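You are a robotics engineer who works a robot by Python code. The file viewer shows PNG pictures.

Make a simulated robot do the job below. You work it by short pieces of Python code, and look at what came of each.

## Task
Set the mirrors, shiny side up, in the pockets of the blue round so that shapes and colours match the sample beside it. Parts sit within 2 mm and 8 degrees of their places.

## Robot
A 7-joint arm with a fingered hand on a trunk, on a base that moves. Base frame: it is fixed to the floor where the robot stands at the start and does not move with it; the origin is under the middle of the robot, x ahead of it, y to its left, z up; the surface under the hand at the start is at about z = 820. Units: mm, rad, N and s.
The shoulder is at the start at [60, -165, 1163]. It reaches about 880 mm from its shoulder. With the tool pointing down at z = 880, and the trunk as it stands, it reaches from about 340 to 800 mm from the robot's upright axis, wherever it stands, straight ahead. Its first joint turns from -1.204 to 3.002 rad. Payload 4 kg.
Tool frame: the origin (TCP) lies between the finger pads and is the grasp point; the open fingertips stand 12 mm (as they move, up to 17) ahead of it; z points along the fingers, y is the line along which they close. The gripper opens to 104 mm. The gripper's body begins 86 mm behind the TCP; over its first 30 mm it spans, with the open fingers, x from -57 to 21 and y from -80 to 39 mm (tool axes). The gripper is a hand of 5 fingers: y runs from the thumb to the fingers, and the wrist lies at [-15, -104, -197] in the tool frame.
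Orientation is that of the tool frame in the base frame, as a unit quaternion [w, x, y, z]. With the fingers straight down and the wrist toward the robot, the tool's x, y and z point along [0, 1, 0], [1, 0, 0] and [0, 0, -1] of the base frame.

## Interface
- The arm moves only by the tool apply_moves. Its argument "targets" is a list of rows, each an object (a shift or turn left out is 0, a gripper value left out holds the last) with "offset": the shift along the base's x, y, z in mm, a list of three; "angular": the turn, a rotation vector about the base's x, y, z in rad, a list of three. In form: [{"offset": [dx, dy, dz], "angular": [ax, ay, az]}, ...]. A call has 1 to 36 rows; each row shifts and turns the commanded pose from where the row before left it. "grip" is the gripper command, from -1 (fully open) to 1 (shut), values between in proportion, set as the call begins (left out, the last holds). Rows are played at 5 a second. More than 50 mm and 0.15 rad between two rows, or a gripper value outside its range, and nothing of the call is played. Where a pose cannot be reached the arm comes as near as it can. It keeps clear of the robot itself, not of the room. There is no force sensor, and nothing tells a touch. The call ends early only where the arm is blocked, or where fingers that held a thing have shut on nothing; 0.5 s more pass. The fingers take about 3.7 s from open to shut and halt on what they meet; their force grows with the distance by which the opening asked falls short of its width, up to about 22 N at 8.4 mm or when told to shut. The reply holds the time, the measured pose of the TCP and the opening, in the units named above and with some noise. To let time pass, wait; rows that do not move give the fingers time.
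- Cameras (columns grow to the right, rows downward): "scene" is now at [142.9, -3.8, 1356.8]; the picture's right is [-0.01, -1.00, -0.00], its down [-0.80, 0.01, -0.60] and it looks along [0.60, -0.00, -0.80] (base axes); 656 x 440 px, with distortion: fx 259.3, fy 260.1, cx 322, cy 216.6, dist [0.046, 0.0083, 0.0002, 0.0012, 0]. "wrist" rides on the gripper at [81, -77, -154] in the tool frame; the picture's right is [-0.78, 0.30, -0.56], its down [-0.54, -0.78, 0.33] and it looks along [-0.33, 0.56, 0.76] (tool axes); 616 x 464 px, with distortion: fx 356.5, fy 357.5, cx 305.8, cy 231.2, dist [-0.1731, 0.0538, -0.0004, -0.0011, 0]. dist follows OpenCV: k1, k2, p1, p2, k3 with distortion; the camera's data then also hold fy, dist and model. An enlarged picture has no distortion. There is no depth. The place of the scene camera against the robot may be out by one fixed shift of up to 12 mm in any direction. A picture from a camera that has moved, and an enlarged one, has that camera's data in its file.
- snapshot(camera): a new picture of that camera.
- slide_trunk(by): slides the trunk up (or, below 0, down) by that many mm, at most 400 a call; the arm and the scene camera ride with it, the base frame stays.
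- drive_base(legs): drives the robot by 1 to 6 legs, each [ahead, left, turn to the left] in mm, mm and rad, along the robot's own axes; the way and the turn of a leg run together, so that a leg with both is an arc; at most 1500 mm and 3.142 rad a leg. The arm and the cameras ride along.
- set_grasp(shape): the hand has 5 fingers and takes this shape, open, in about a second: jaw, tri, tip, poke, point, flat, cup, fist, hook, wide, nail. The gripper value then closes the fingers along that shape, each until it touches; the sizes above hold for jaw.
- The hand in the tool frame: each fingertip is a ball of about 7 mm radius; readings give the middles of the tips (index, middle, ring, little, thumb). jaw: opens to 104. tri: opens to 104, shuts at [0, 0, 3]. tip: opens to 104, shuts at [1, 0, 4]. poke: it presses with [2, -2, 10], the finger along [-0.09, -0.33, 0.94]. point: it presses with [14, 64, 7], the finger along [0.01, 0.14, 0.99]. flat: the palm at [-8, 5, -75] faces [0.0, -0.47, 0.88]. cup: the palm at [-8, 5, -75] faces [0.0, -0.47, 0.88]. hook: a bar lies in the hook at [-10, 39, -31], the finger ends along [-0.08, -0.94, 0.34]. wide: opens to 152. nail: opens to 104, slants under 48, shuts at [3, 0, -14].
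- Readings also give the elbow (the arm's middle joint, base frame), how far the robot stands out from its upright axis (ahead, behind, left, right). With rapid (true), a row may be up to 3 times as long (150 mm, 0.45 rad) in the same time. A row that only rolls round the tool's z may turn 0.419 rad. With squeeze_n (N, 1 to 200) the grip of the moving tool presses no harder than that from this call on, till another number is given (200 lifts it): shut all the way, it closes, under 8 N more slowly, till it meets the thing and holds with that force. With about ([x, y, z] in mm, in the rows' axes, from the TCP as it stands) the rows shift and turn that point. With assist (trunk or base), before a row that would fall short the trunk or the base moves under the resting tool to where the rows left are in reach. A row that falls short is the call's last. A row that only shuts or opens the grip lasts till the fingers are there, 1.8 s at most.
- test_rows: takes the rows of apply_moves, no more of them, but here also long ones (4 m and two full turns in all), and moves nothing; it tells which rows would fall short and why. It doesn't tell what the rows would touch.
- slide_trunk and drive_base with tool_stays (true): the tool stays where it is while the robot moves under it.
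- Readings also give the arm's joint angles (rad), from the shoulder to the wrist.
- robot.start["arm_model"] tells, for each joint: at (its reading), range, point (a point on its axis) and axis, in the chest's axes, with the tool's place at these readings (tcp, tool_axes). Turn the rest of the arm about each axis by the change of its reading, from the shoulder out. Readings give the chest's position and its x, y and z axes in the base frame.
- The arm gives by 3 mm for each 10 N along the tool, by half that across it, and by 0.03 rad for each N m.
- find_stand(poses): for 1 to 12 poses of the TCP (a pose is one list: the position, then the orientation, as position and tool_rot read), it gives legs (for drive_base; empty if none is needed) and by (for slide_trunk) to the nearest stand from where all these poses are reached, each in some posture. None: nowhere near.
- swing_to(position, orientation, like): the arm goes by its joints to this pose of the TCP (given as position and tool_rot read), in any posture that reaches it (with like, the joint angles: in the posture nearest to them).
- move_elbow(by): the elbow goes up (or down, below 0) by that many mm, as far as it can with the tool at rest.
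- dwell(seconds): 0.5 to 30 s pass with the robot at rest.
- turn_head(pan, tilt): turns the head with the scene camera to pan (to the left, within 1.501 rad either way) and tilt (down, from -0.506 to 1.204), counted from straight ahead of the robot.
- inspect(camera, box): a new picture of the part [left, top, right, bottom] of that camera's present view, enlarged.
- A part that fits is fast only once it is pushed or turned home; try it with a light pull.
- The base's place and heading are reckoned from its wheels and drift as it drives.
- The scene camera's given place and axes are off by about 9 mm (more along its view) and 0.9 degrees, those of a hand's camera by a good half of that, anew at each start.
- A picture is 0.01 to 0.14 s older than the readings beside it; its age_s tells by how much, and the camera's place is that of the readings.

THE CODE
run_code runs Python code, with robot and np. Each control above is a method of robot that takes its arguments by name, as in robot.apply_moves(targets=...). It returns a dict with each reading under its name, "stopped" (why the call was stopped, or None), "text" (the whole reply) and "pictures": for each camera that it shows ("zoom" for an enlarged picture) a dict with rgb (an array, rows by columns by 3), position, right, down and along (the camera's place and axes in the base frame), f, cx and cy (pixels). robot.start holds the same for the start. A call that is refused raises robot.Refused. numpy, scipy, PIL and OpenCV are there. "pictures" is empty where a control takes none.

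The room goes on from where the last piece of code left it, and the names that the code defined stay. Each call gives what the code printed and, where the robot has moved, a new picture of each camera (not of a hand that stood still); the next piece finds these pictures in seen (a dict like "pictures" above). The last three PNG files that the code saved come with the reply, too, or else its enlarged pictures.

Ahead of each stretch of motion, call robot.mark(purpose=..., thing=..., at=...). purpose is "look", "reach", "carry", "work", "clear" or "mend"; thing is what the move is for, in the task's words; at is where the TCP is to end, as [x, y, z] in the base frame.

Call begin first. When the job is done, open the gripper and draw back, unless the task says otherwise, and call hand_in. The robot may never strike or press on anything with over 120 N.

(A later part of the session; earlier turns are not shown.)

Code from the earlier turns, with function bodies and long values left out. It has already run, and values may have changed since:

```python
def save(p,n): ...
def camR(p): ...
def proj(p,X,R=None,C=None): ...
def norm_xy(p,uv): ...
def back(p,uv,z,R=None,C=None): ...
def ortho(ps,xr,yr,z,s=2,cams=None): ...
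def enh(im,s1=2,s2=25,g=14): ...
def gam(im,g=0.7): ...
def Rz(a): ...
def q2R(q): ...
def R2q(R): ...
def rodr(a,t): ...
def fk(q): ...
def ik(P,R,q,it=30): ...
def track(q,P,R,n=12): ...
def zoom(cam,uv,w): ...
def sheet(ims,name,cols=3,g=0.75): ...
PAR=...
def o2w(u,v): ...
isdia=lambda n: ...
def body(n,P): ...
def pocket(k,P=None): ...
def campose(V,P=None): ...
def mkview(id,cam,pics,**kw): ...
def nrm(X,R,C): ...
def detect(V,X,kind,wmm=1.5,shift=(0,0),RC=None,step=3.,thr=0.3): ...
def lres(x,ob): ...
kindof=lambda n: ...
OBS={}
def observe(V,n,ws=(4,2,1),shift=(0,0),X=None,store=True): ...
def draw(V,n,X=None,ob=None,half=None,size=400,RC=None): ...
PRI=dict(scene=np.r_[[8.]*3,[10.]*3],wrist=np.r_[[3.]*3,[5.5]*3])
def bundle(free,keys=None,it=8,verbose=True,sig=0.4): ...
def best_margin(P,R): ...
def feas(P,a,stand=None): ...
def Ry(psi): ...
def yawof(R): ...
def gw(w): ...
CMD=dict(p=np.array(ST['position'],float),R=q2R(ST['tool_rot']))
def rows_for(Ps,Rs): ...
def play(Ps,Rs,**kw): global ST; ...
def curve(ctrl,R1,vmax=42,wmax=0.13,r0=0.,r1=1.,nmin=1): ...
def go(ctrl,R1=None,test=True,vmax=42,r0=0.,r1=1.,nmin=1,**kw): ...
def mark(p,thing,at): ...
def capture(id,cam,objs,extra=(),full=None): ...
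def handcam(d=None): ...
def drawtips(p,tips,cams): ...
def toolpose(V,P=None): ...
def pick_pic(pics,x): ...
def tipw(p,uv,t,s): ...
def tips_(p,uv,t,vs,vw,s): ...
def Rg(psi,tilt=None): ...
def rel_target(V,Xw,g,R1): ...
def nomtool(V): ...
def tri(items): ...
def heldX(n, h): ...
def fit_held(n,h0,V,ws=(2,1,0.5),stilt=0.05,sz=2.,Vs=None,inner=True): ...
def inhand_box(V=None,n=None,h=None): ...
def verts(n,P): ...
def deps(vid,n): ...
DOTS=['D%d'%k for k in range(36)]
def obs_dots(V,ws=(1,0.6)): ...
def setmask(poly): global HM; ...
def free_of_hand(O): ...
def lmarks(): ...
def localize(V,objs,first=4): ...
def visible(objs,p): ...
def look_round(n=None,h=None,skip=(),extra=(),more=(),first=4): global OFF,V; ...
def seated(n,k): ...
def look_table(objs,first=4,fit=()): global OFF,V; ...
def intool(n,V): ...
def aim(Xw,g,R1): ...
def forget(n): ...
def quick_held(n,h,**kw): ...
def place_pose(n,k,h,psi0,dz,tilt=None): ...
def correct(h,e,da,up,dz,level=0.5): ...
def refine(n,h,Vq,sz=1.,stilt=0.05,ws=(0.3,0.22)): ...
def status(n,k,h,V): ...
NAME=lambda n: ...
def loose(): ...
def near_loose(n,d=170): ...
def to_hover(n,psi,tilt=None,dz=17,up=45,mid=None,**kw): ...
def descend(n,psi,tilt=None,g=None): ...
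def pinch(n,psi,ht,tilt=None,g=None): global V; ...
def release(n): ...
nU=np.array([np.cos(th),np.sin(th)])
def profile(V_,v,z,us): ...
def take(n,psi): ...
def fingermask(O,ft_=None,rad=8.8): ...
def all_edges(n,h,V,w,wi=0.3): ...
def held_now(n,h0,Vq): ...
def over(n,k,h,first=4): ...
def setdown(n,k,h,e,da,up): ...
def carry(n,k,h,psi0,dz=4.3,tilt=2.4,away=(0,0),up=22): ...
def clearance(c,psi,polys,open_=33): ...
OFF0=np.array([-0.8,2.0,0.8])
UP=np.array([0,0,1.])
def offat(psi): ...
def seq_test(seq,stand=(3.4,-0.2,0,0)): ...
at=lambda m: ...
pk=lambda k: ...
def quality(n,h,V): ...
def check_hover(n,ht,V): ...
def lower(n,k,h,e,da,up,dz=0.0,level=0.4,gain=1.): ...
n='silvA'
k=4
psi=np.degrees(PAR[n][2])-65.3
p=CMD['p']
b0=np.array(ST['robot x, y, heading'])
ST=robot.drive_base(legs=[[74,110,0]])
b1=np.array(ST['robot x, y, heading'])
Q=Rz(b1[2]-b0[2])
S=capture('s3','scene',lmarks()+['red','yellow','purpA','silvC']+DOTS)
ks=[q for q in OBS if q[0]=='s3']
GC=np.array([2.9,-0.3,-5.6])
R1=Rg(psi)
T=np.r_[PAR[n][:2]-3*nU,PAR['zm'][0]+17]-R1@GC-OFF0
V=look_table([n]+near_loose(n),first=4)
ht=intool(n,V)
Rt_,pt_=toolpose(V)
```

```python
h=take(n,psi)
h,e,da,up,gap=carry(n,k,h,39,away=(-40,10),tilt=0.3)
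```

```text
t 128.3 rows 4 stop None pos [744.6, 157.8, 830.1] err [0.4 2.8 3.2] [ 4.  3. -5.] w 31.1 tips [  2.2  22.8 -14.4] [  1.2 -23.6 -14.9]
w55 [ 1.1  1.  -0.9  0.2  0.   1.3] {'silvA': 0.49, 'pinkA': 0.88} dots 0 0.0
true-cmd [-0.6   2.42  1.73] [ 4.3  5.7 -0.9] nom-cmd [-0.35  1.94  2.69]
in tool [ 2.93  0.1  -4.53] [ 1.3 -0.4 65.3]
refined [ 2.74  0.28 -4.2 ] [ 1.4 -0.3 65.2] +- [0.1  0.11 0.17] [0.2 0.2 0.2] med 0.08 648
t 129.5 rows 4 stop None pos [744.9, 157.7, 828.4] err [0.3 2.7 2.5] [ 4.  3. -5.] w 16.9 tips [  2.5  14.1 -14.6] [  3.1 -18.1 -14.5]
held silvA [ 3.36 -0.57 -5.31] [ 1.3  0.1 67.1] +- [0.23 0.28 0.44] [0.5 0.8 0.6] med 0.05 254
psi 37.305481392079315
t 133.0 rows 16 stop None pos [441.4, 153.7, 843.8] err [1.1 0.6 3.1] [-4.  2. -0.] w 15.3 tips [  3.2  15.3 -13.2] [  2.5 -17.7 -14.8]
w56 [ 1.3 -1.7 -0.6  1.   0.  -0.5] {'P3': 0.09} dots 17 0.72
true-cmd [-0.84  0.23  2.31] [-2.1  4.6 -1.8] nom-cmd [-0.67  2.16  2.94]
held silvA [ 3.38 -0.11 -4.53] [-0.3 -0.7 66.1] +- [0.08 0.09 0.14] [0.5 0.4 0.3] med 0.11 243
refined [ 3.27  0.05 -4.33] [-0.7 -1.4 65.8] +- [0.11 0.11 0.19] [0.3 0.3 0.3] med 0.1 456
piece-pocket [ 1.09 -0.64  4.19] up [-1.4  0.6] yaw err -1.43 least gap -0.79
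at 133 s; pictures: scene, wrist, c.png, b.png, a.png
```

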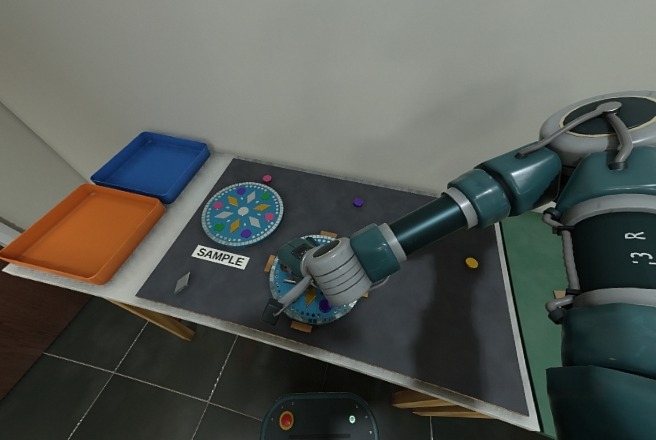

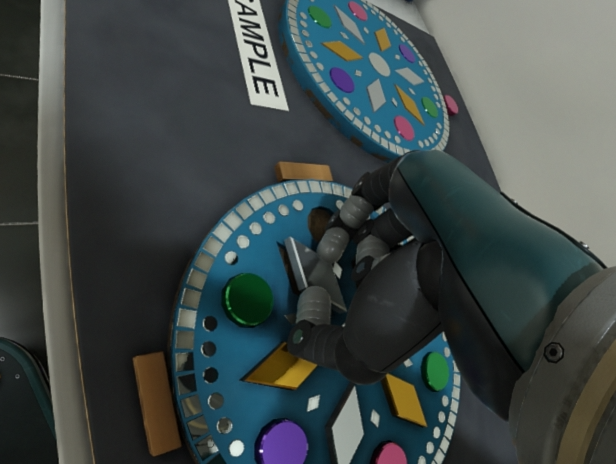

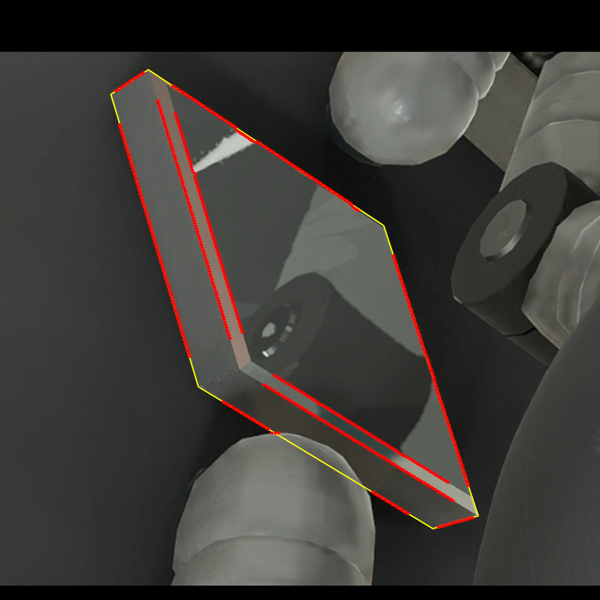

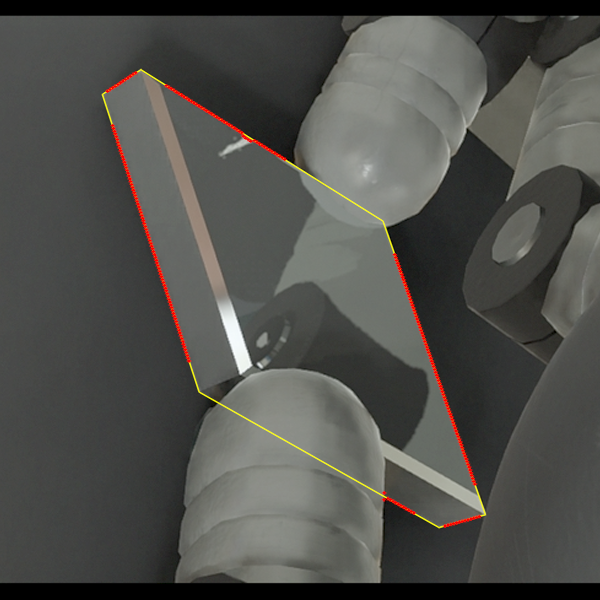

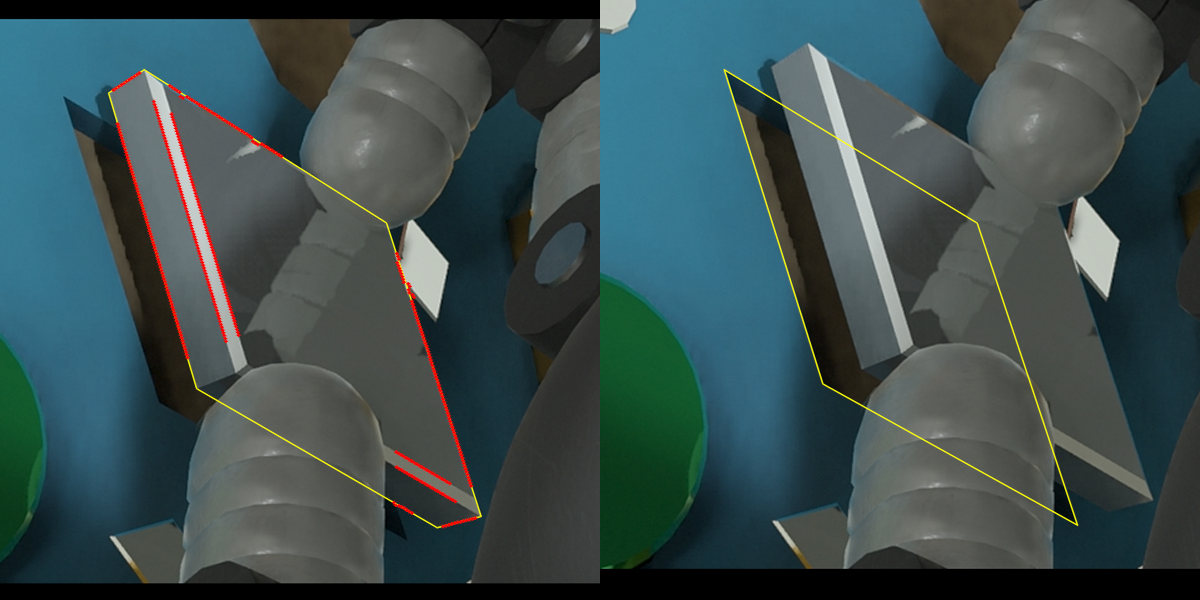

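```python
e,da,up,gap=setdown(n,k,h,e*[0.9,0.8,1],da*0.9,UP)
```

```text
t 134.0 rows 4 stop None pos [439.9, 155.5, 839.6] err [0.5 1.9 2.7] [-1.  3.  1.] w 15.3 tips [  3.2  15.3 -13.2] [  2.5 -17.7 -14.8]
w57 [ 1.  -0.8 -0.   0.8  2.4  0.8] {'P3': 0.28} dots 16 0.765
true-cmd [-1.21  1.1   2.98] [-1.1  5.9  1.9] nom-cmd [-0.39  2.04  3.32]
refined [ 3.27  0.05 -4.33] [-0.7 -1.4 65.8] +- [0.12 0.12 0.2 ] [0.3 0.3 0.3] med 0.08 456
piece-pocket [-0.27  0.73  1.08] up [-1.3  0.5] yaw err 0.07 least gap 0.11
t 135.5 rows 1 stop None pos [439.9, 155.5, 839.7] err [0.5 1.9 2.8] [-1.  3.  1.] w 25.9 tips [  2.1  21.1 -12.5] [  2.6 -22.  -15. ]
at 136 s; pictures: scene, wrist, a.png, b.png
```

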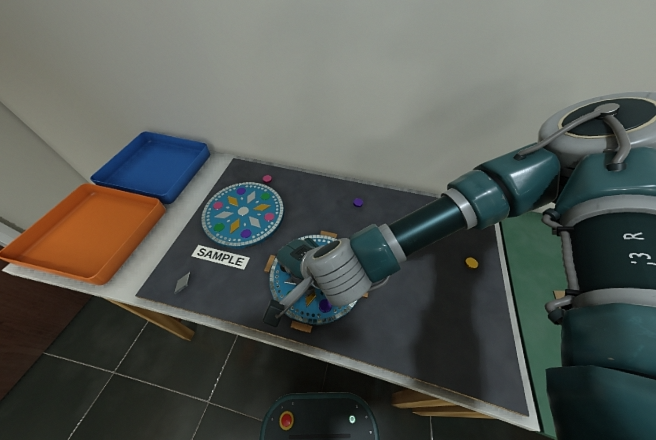

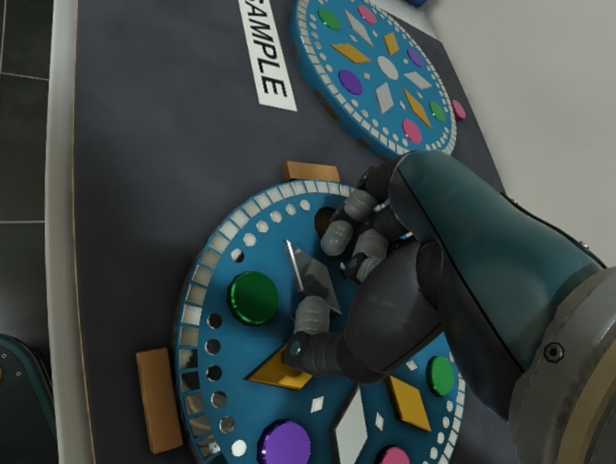

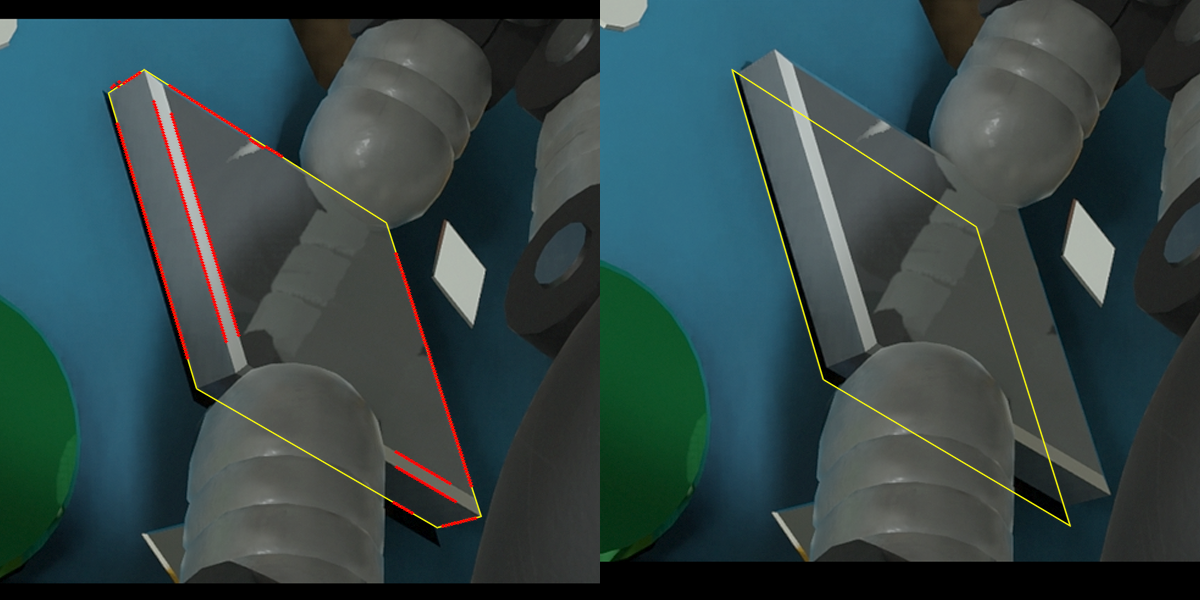

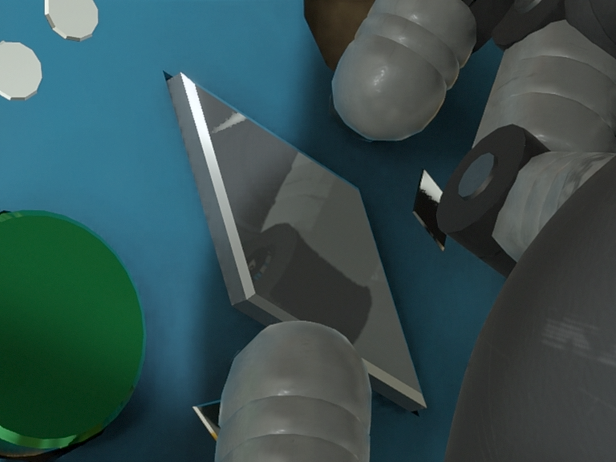

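```python
seated('silvA',4)
PAR['st1'][:2]+=[0.9,-0.8]
def offat(psi): return np.array([np.interp(psi,[-21,45],[-0.6,-1.1]),np.interp(psi,[-21,45],[2.4,0.8]),2.2])
OFF0=np.array([-1.0,1.0,1.6])
n='silvC'; k=0; psi=np.degrees(PAR[n][2])+65.3
V,ht=to_hover(n,psi); check_hover(n,ht,V)
h=take(n,psi)
h,e,da,up,gap=carry(n,k,h,50,tilt=0.3)
```

```text
t 137.8 rows 9 stop None pos [439.1, 393.6, 844.0] err [-0.1  2.   1. ] [-1. -3.  0.] w 31.1 tips [  1.7  22.2 -14.6] [  1.6 -23.7 -14.2]
w58 [-0.9  0.9 -0.1  0.7  0.7 -1.9] {'silvC': 0.37} dots 0 0.0
true-cmd [-2.22  1.12  0.93] [-0.8  0.7 -2.5] nom-cmd [-0.87  1.46  1.13]
in tool [ 1.97  0.05 10.74] [  1.5   0.  -65.2]
refined [ 2.18 -0.2  10.14] [  1.8  -0.1 -64.9] +- [0.18 0.17 0.32] [0.2 0.3 0.1] med 0.12 546
quality 497
t 139.5 rows 4 stop None pos [440.6, 392.8, 829.3] err [0.2 1.3 2.3] [-2. -2. -2.] w 31.1 tips [  1.7  22.2 -14.6] [  1.6 -23.7 -14.2]
w59 [-1.5 -0.1  0.4  0.3  0.5 -1.9] {'silvC': 0.29} dots 0 0.0
true-cmd [-1.34  0.59  1.59] [-0.8  0.9 -4.9] nom-cmd [0.57 1.99 1.29]
in tool [ 3.89 -0.6  -4.64] [  1.6  -0.  -65.2]
refined [ 3.95 -0.68 -4.8 ] [  2.    0.  -64.9] +- [0.15 0.14 0.24] [0.2 0.3 0.1] med 0.14 542
t 140.8 rows 4 stop None pos [439.8, 393.0, 828.7] err [0.2 1.  2.7] [-2. -2. -2.] w 15.7 tips [  2.8  13.8 -13.4] [  2.8 -17.7 -15.4]
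held silvC [ 3.82 -0.97 -5.62] [  3.1  -0.1 -64.2] +- [0.23 0.22 0.37] [0.8 0.5 0.1] med 0.09 203
psi 48.60616507758192
t 144.8 rows 15 stop None pos [497.7, 97.0, 843.6] err [-0.3  1.2  3.9] [ 0. -2. -1.] w 14.2 tips [  2.8  13.8 -13.4] [  2.9 -17.9 -14.2]
w60 [-0.2 -0.6 -0.1 -1.3  1.4  0.6] {'P1': 0.23, 'P3': 0.1} dots 26 0.595
true-cmd [-1.76  0.4   2.5 ] [ 0.4 -0.5 -2.5] nom-cmd [-0.68  2.27  2.77]
held silvC [ 3.77 -0.4  -4.88] [  1.5  -1.1 -65.6] +- [0.1  0.09 0.14] [0.6 0.4 0.1] med 0.06 211
refined [ 3.79 -0.33 -4.81] [  0.9  -1.  -65.6] +- [0.16 0.14 0.25] [0.2 0.3 0.1] med 0.11 423
piece-pocket [-0.2   0.07  3.79] up [-0.4  1. ] yaw err -1.5 least gap -0.15
at 145 s; pictures: scene, wrist, c.png, b.png, a.png
```

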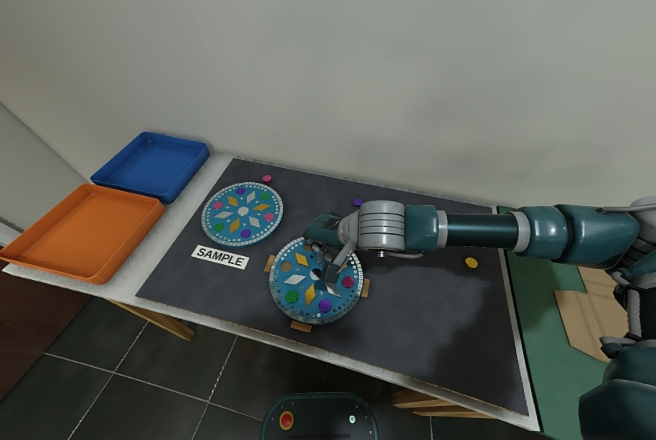

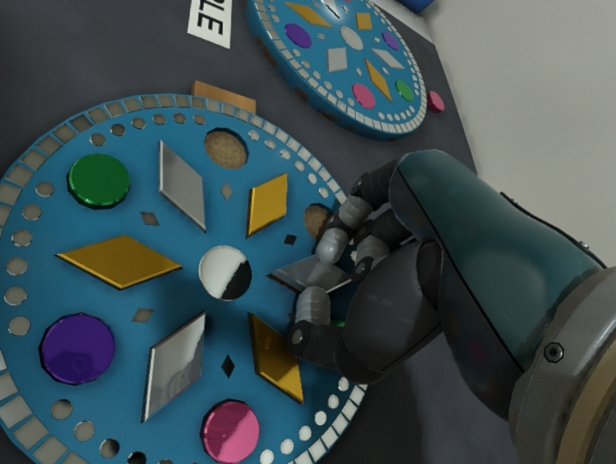

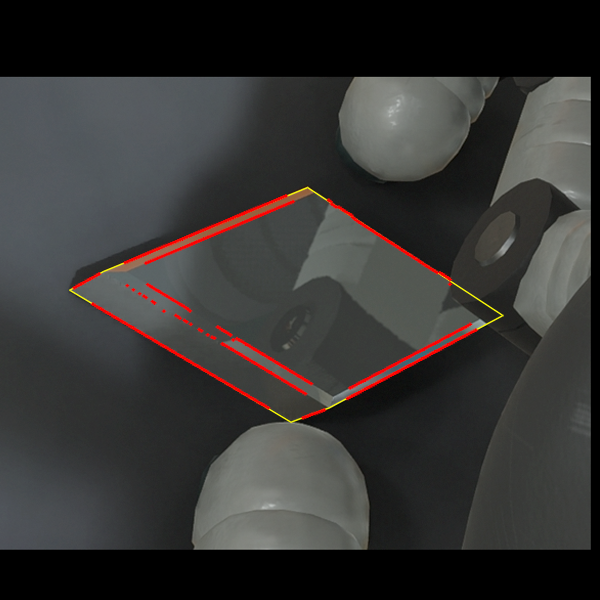

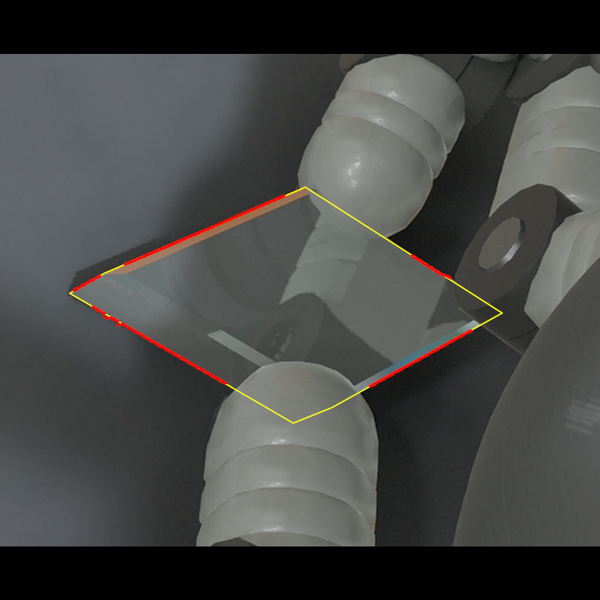

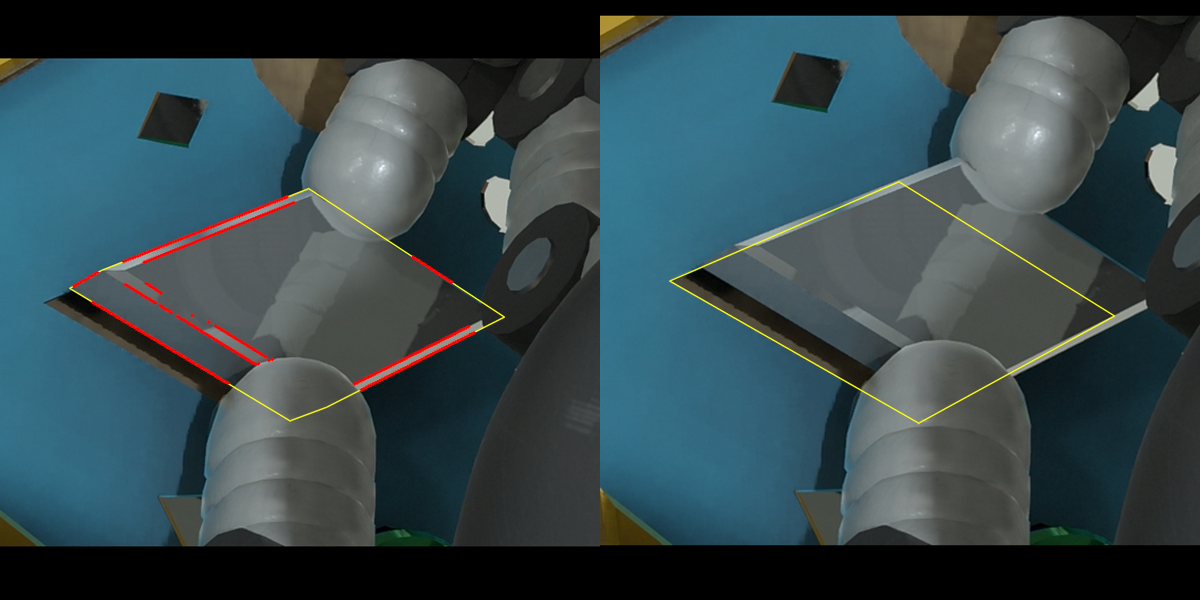

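```python
e,da,up,gap=setdown(n,k,h,e*[0.6,0.6,1],da,UP)
```

```text
t 145.7 rows 4 stop None pos [498.0, 96.4, 840.6] err [-0.2  0.5  4.3] [ 3. -1. -2.] w 14.2 tips [  2.8  13.8 -13.4] [  2.9 -17.9 -14.2]
w61 [-0.2 -0.2  0.4  0.5  0.1  0.8] {'P1': 0.2, 'P3': 0.14} dots 26 0.665
true-cmd [-1.41  0.56  3.19] [ 1.3  0.3 -2.2] nom-cmd [-0.54  1.73  2.82]
refined [ 3.79 -0.33 -4.81] [  0.9  -1.  -65.6] +- [0.16 0.15 0.26] [0.2 0.4 0.1] med 0.1 428
piece-pocket [0.28 0.18 1.09] up [-0.3  1. ] yaw err 0.02 least gap 0.20
t 147.2 rows 1 stop None pos [498.0, 96.4, 840.6] err [-0.2  0.5  4.3] [ 3. -1. -2.] w 27.4 tips [  2.   21.2 -13.9] [  2.3 -21.6 -14.3]
at 147 s; pictures: scene, wrist, a.png, b.png
```

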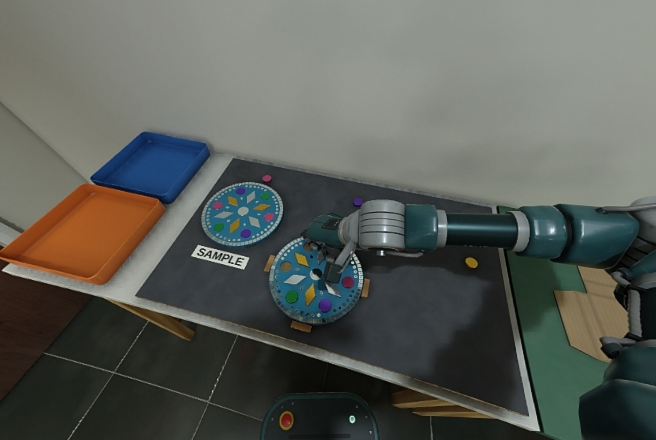

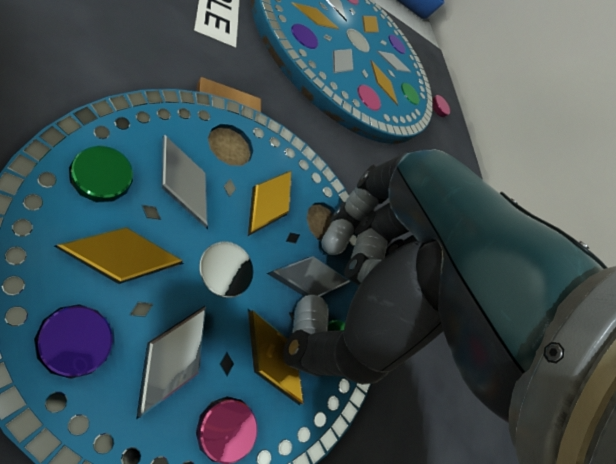

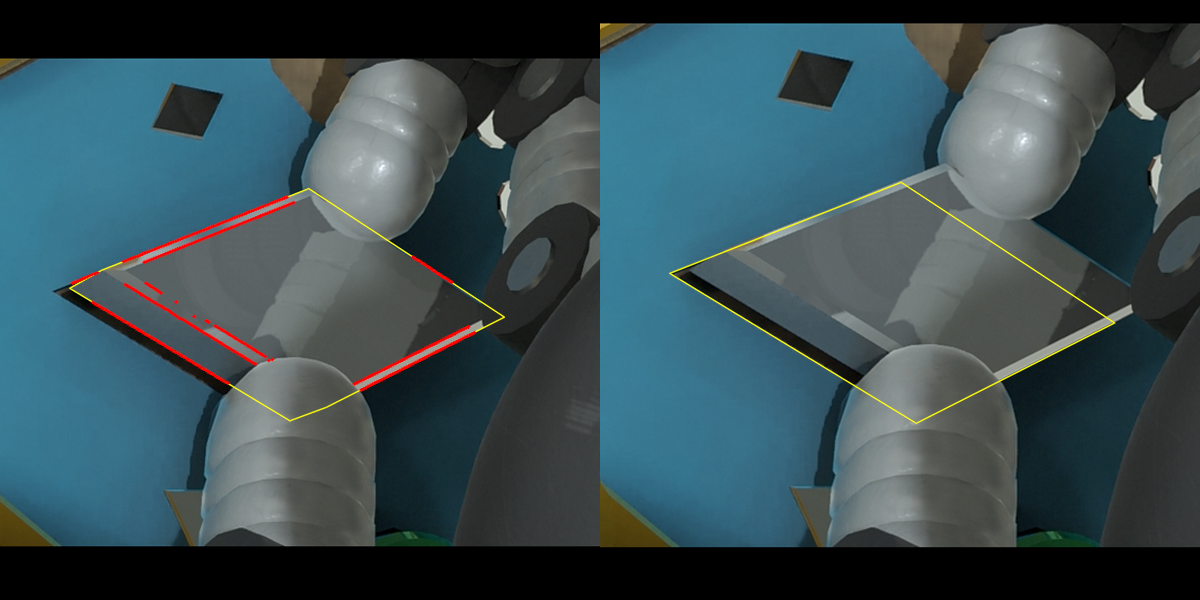

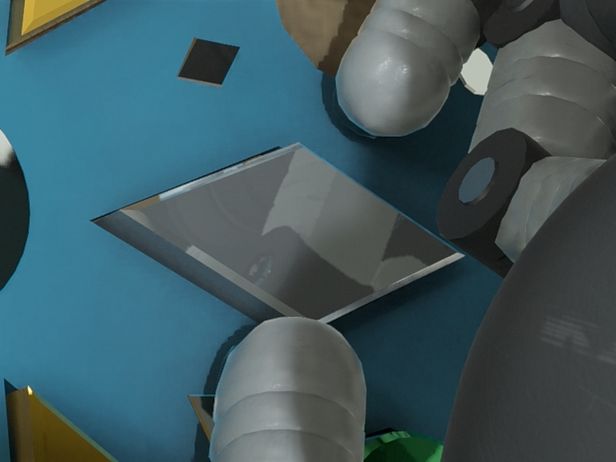

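```python
seated('silvC',0)
GC=np.array([2.8,-0.3,-5.3])
def offat(psi): return np.array([np.interp(psi,[-21,45],[-0.8,-1.5]),np.interp(psi,[-21,45,70],[2.0,0.5,0.]),2.6])
OFF0=np.array([-1.5,0.8,1.4])
n='pinkA'; k=3; psi=39
tx=seq_test([(at(n),psi),(pk(3),70)]); print(tx); assert 'every row' in tx
V,ht=to_hover(n,psi,dz=19,up=50); check_hover(n,ht,V)
h=take(n,psi); h[3:5]=[0.028,0]
h,e,da,up,gap=carry(n,k,h,70,tilt=0.8,away=(-25,-15),up=32)
```

```text
every row is in reach
t 149.7 rows 10 stop None pos [745.1, 249.9, 848.3] err [0.5 1.2 2.8] [-1.  5. -1.] w 35.0 tips [  1.9  24.1 -13.4] [  2.  -25.5 -14.7]
w62 [-0.   0.2 -1.6  0.1  0.8  0.1] {'pinkA': 0.37} dots 0 0.0
true-cmd [-1.15  0.59  2.49] [-1.8  4.2 -1.8] nom-cmd [-0.5   1.77  4.16]
in tool [ 3.17 -0.94 14.79] [  1.3  -0.1 -38.9]
refined [ 3.01 -0.75 15.08] [  1.3  -0.1 -38.9] +- [0.11 0.13 0.23] [0.2 0.2 0.1] med 0.17 344
quality 300
t 150.7 rows 4 stop None pos [745.5, 250.9, 828.2] err [1.3 2.  2.5] [-2. -2. -3.] w 35.0 tips [  1.9  24.1 -13.4] [  1.2 -25.2 -15.3]
w63 [-1.   0.6 -0.7  0.   0.1  0.1] {'pinkA': 0.21} dots 0 0.0
true-cmd [-1.44  0.86  2.34] [-4.2 -0.4 -2.5] nom-cmd [0.   1.69 3.09]
in tool [ 2.38 -0.23 -5.17] [  1.7   0.3 -39. ]
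refined [ 2.37 -0.24 -5.14] [  1.7   0.2 -39. ] +- [0.1  0.11 0.17] [0.2 0.2 0.1] med 0.21 417
t 152.6 rows 4 stop None pos [745.5, 249.9, 829.5] err [1.  1.3 3.9] [-2. -2. -3.] w 18.8 tips [  3.5  15.9 -13. ] [  2.  -18.  -15.3]
held pinkA [ 3.01  0.18 -5.7 ] [  1.8   0.8 -39. ] +- [0.19 0.19 0.31] [0.5 0.5 0.6] med 0.19 125
psi 70
t 155.8 rows 15 stop None pos [472.2, 179.2, 843.3] err [0.9 1.9 4.1] [ 2. -2. -5.] w 18.7 tips [  2.9  16.2 -14.4] [  2.  -18.  -15.3]
w64 [-0.6 -0.8  0.9 -2.6  3.5  2.1] {'P1': 0.16} dots 15 0.54
true-cmd [-0.44 -0.57  3.13] [-0.   1.  -4.1] nom-cmd [1.42 1.57 2.8 ]
held pinkA [ 2.67  0.44 -4.96] [  1.2  -0.1 -38.9] +- [0.08 0.09 0.13] [0.4 0.3 0.6] med 0.22 131
refined [ 2.7   0.42 -5.01] [  1.   -0.  -38.9] +- [0.1  0.12 0.18] [0.2 0.2 0.1] med 0.17 249
piece-pocket [ 1.44 -0.44  4.15] up [0.1 0.2] yaw err - least gap -0.93
at 156 s; pictures: scene, wrist, c.png, b.png, a.png
```

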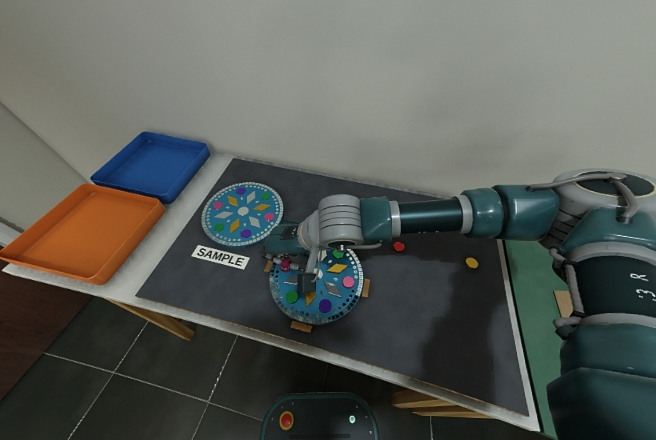

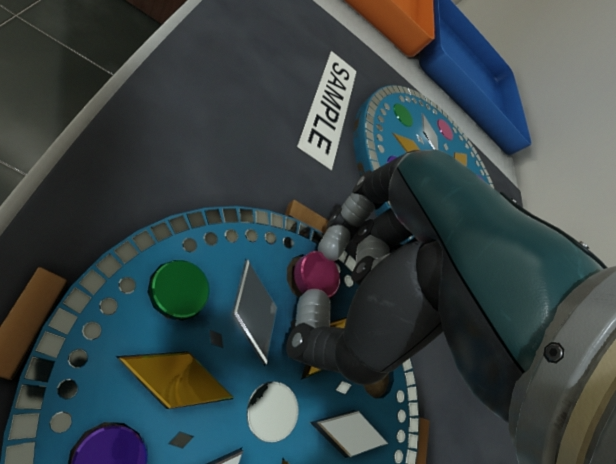

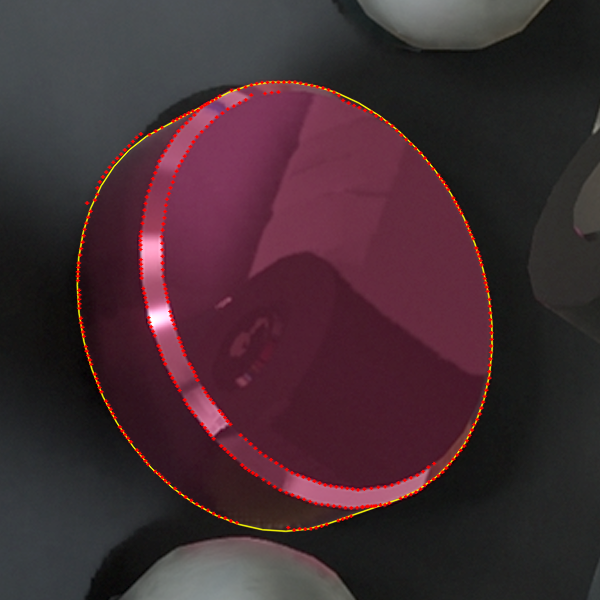

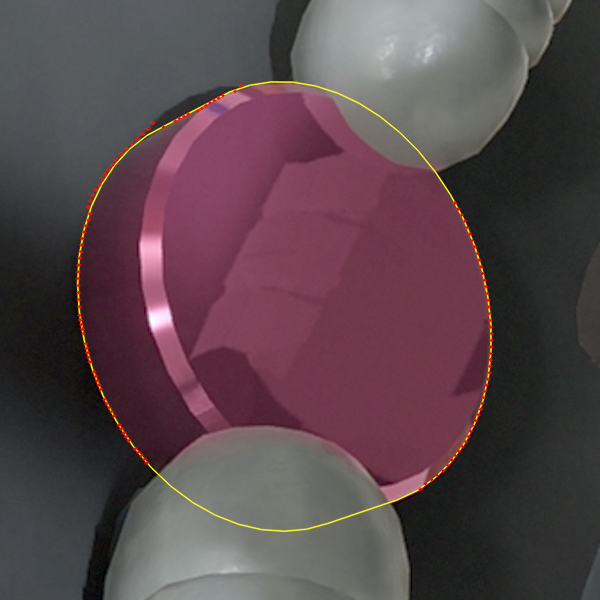

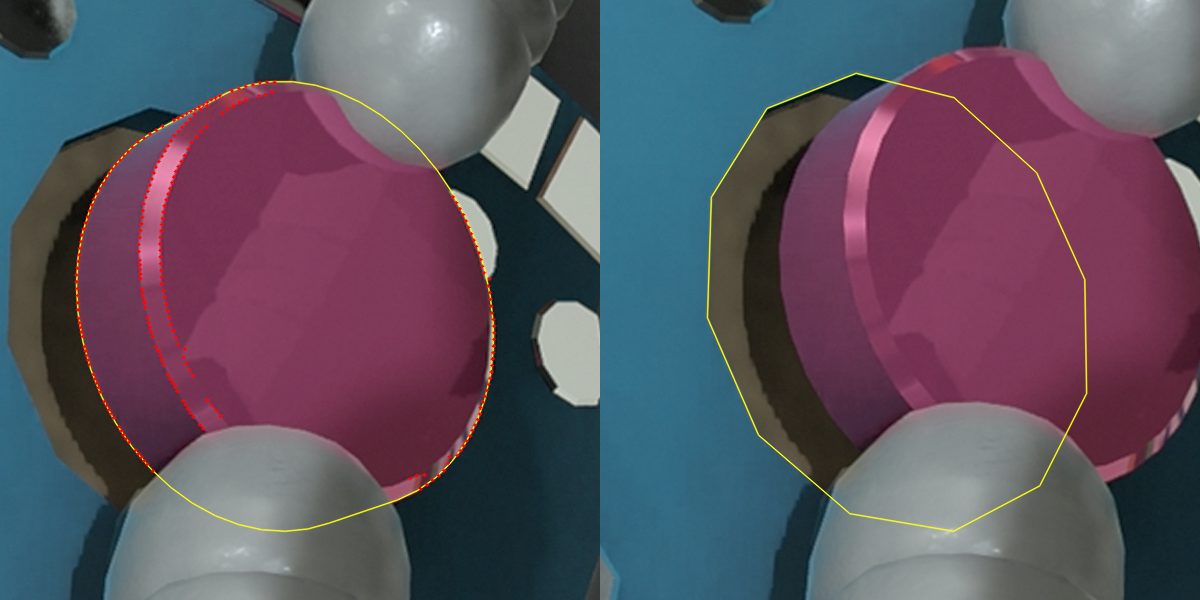

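```python
e,da,up,gap=setdown(n,k,h,e*[0.9,0.8,1],da,UP)
```

```text
t 156.7 rows 4 stop None pos [469.4, 179.4, 838.3] err [-0.6  1.7  2.9] [ 0.  0. -5.] w 18.7 tips [  2.9  16.2 -14.4] [  2.  -18.  -15.3]
w65 [-0.  -0.  -0.3 -0.7  0.1  1.2] {'P1': 0.19} dots 16 0.595
true-cmd [-1.    0.25  2.73] [ 0.9  1.1 -4.6] nom-cmd [-0.34  1.42  3.04]
refined [ 2.79  0.34 -5.16] [  0.9   0.1 -38.9] +- [0.11 0.13 0.19] [0.2 0.2 0.1] med 0.19 247
piece-pocket [-0.41  0.73  0.01] up [0.1 0.1] yaw err - least gap -0.31
t 157.4 rows 3 stop None pos [470.6, 178.5, 837.9] err [0.3 1.4 2.3] [ 2. -2. -5.] w 18.7 tips [  2.9  16.2 -14.4] [  3.2 -18.4 -14.6]
w66 [-0.5  0.4 -0.2 -3.5  2.3  0.3] {'P1': 0.16} dots 16 0.675
true-cmd [-0.27 -0.2   2.37] [ 0.4  1.2 -5. ] nom-cmd [1.12 1.09 2.96]
refined [ 2.77  0.38 -5.12] [  0.8   0.  -38.9] +- [0.1  0.12 0.18] [0.2 0.2 0.1] med 0.18 250
piece-pocket [ 0.64 -0.3  -0.16] up [0.1 0.1] yaw err - least gap -0.17
at 157 s; pictures: scene, wrist, a.png
```

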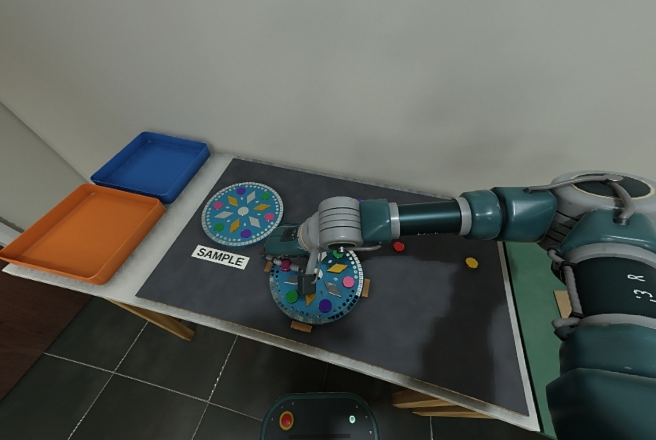

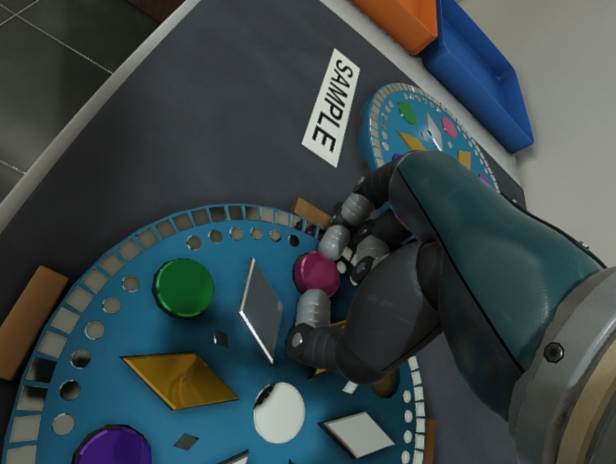

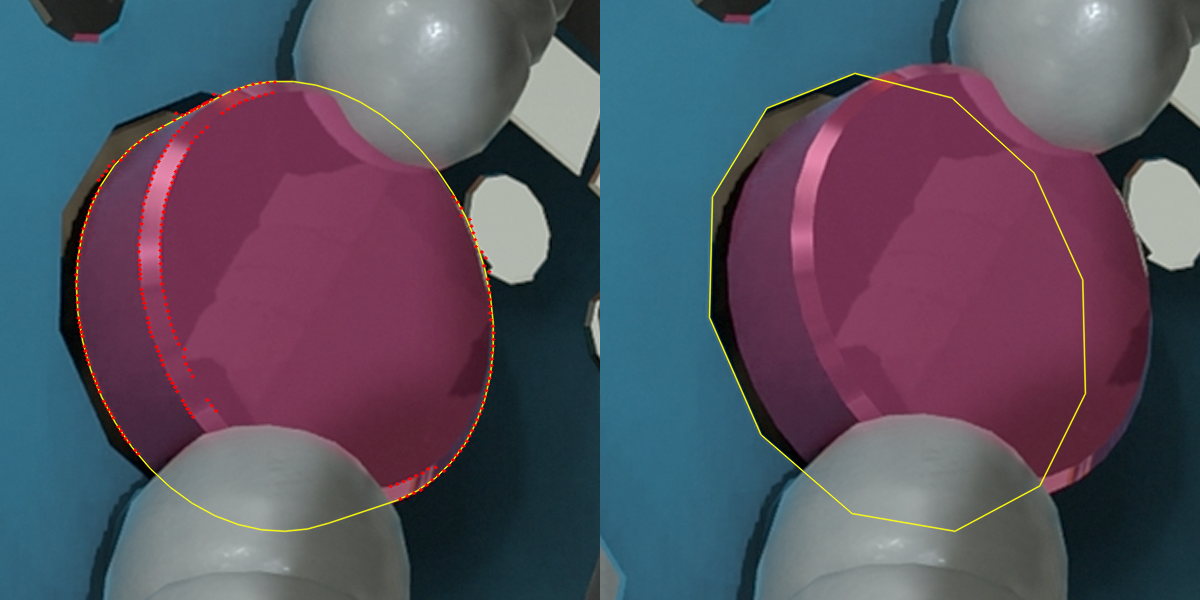

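```python
h[:3]=[2.76,0.38,-5.1]
e,da,up,gap=lower(n,k,h,e,0,UP,dz=0.0,level=0,gain=0.5)
if gap>0.0: release(n)
```

```text
t 158.1 rows 3 stop None pos [470.4, 178.9, 836.9] err [0.4 1.6 1.1] [ 2. -2. -5.] w 18.8 tips [  2.9  16.2 -14.4] [  1.9 -18.2 -15. ]
w67 [-0.6 -0.5  0.4 -0.8  0.2  1. ] {'P1': 0.17} dots 16 0.64
true-cmd [-0.94 -0.17  2.18] [ 0.9  0.6 -4.7] nom-cmd [0.33 1.49 1.85]
refined [ 3.32 -0.2  -6.  ] [  1.1   0.7 -38.9] +- [0.15 0.16 0.25] [0.3 0.2 0.1] med 0.34 251
piece-pocket [-0.42 -0.14 -0.11] up [0.1 0.1] yaw err - least gap 0.10
t 159.6 rows 1 stop None pos [470.4, 178.8, 837.0] err [0.4 1.5 1.2] [ 2. -2. -5.] w 31.7 tips [  2.1  23.1 -13.7] [  2.9 -24.3 -14.6]
at 160 s; pictures: scene, wrist, a.png, b.png
```

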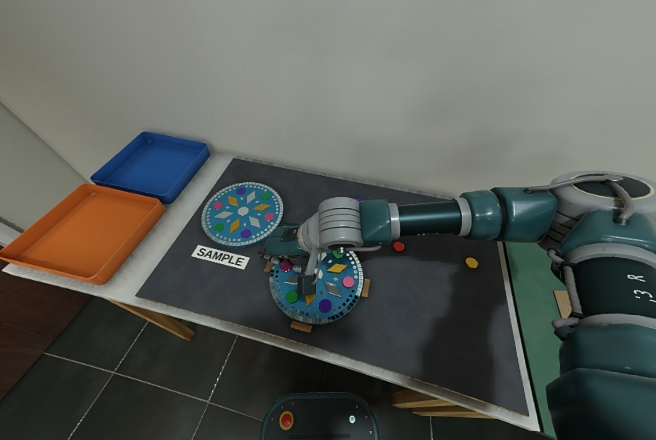

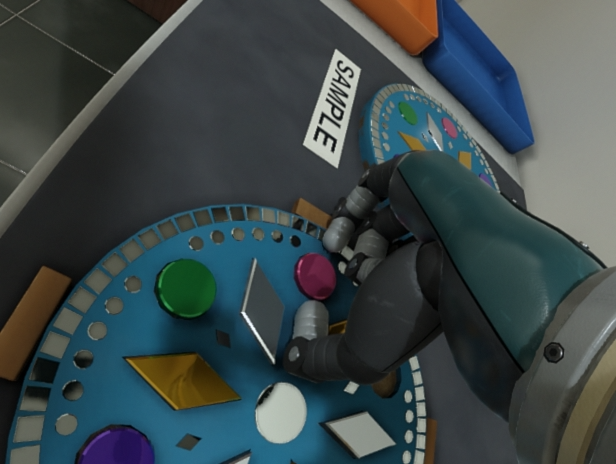

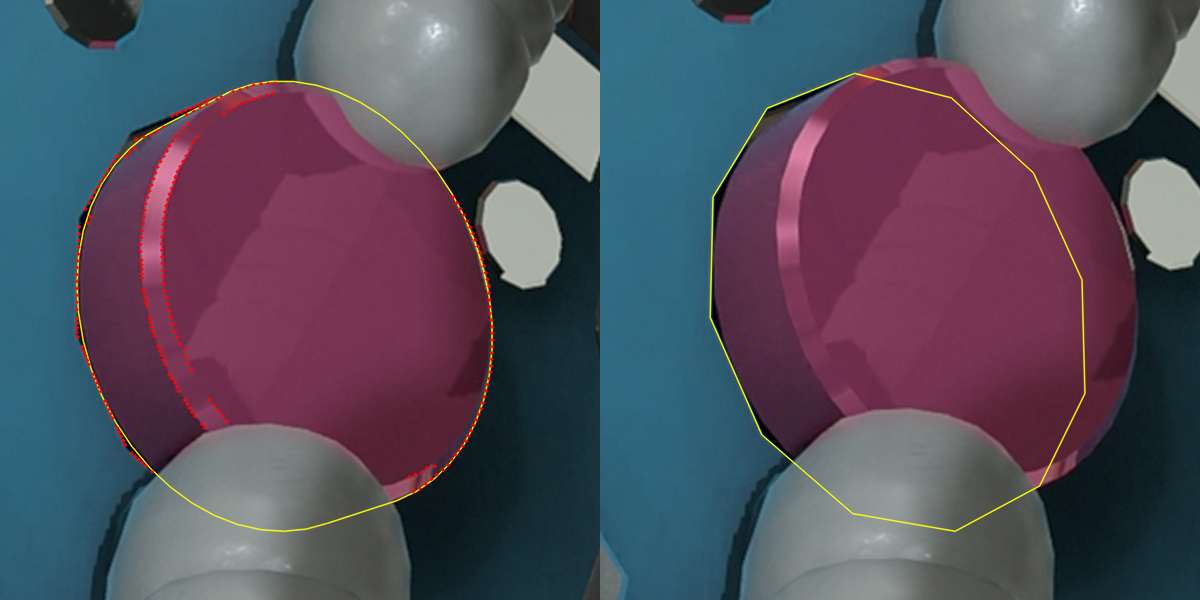

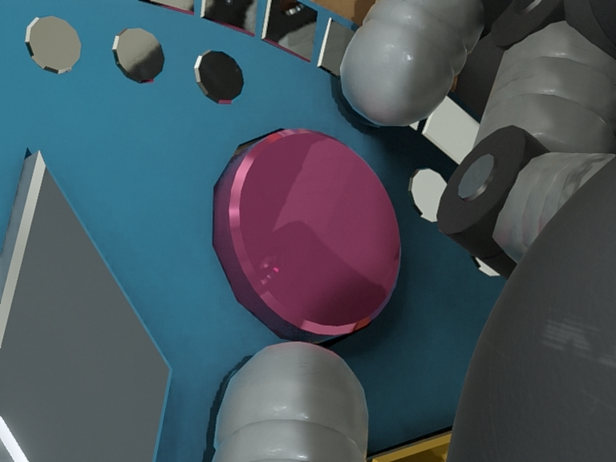

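```python
seated('pinkA',3)
OFF0=np.array([-0.8,1.6,1.6])
def offat(psi): return np.array([-0.8,1.4,2.4])
n='purpA'; k=1; psi=10
V,ht=to_hover(n,psi,r1=0.85); check_hover(n,ht,V)
h=take(n,psi); h[3:5]=[0.028,0]
h,e,da,up,gap=carry(n,k,h,10,tilt=0.8)
```

```text
t 162.4 rows 12 stop None pos [654.2, -1.9, 844.8] err [-0.2  2.1  1.5] [ 5. -1.  1.] w 35.8 tips [  2.4  24.8 -14.2] [  1.9 -25.9 -15. ]
w68 [ 0.9  1.2  0.1  0.4 -0.3  0.3] {'purpA': 0.18} dots 0 0.0
true-cmd [-0.94  1.78  0.59] [ 4.2 -0.6  1.6] nom-cmd [-1.18  1.81  0.5 ]
in tool [ 2.55 -0.65 10.69] [  1.7  -0.2 -10.1]
refined [ 2.55 -0.63 10.71] [  1.5  -0.3 -10.1] +- [0.1  0.11 0.2 ] [0.2 0.2 0.1] med 0.17 334
quality 322
t 163.7 rows 4 stop None pos [653.8, -2.5, 829.3] err [-0.7  1.7  1.7] [-3. -0.  3.] w 35.8 tips [  2.4  24.8 -14.2] [  1.9 -25.9 -15. ]
w69 [ 0.1  1.2  0.1  0.3 -0.1  0.2] {'purpA': 0.17} dots 0 0.0
true-cmd [-1.11  1.09  1.24] [-1.4 -0.5  4.4] nom-cmd [-0.5   1.12  1.19]
in tool [ 3.42 -0.03 -4.36] [  1.5   0.3 -10.2]
refined [ 3.39 -0.01 -4.3 ] [  1.5   0.3 -10.2] +- [0.09 0.1  0.16] [0.2 0.2 0.1] med 0.16 414
t 164.9 rows 4 stop None pos [654.6, -3.2, 829.5] err [-0.1  0.3  2.9] [-3. -0.  3.] w 19.2 tips [  2.9  14.7 -14. ] [  1.6 -19.7 -15.1]
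held purpA [ 3.85 -0.9  -5.49] [  0.9   0.2 -10.1] +- [0.15 0.17 0.27] [0.5 0.5 0.6] med 0.14 133
psi 10
t 167.7 rows 12 stop None pos [519.4, 125.6, 842.9] err [1.  2.2 3.3] [0. 1. 2.] w 17.6 tips [  3.5  15.6 -12.8] [  2.2 -17.6 -13.1]
w70 [-2.3  1.1 -0.8  2.2 -1.1  1.5] {} dots 16 0.59
true-cmd [-0.03  2.1   3.11] [1.2 0.3 0.6] nom-cmd [2.64 1.75 3.94]
held purpA [ 3.84  0.07 -4.76] [  0.5  -0.4 -10.2] +- [0.08 0.09 0.13] [0.5 0.4 0.6] med 0.17 131
refined [ 3.83  0.09 -4.77] [  0.1  -0.5 -10.2] +- [0.1  0.12 0.18] [0.2 0.2 0.1] med 0.18 253
piece-pocket [1.75 0.85 4.31] up [-0.8  0.3] yaw err - least gap -1.42
at 168 s; pictures: scene, wrist, c.png, b.png, a.png
```

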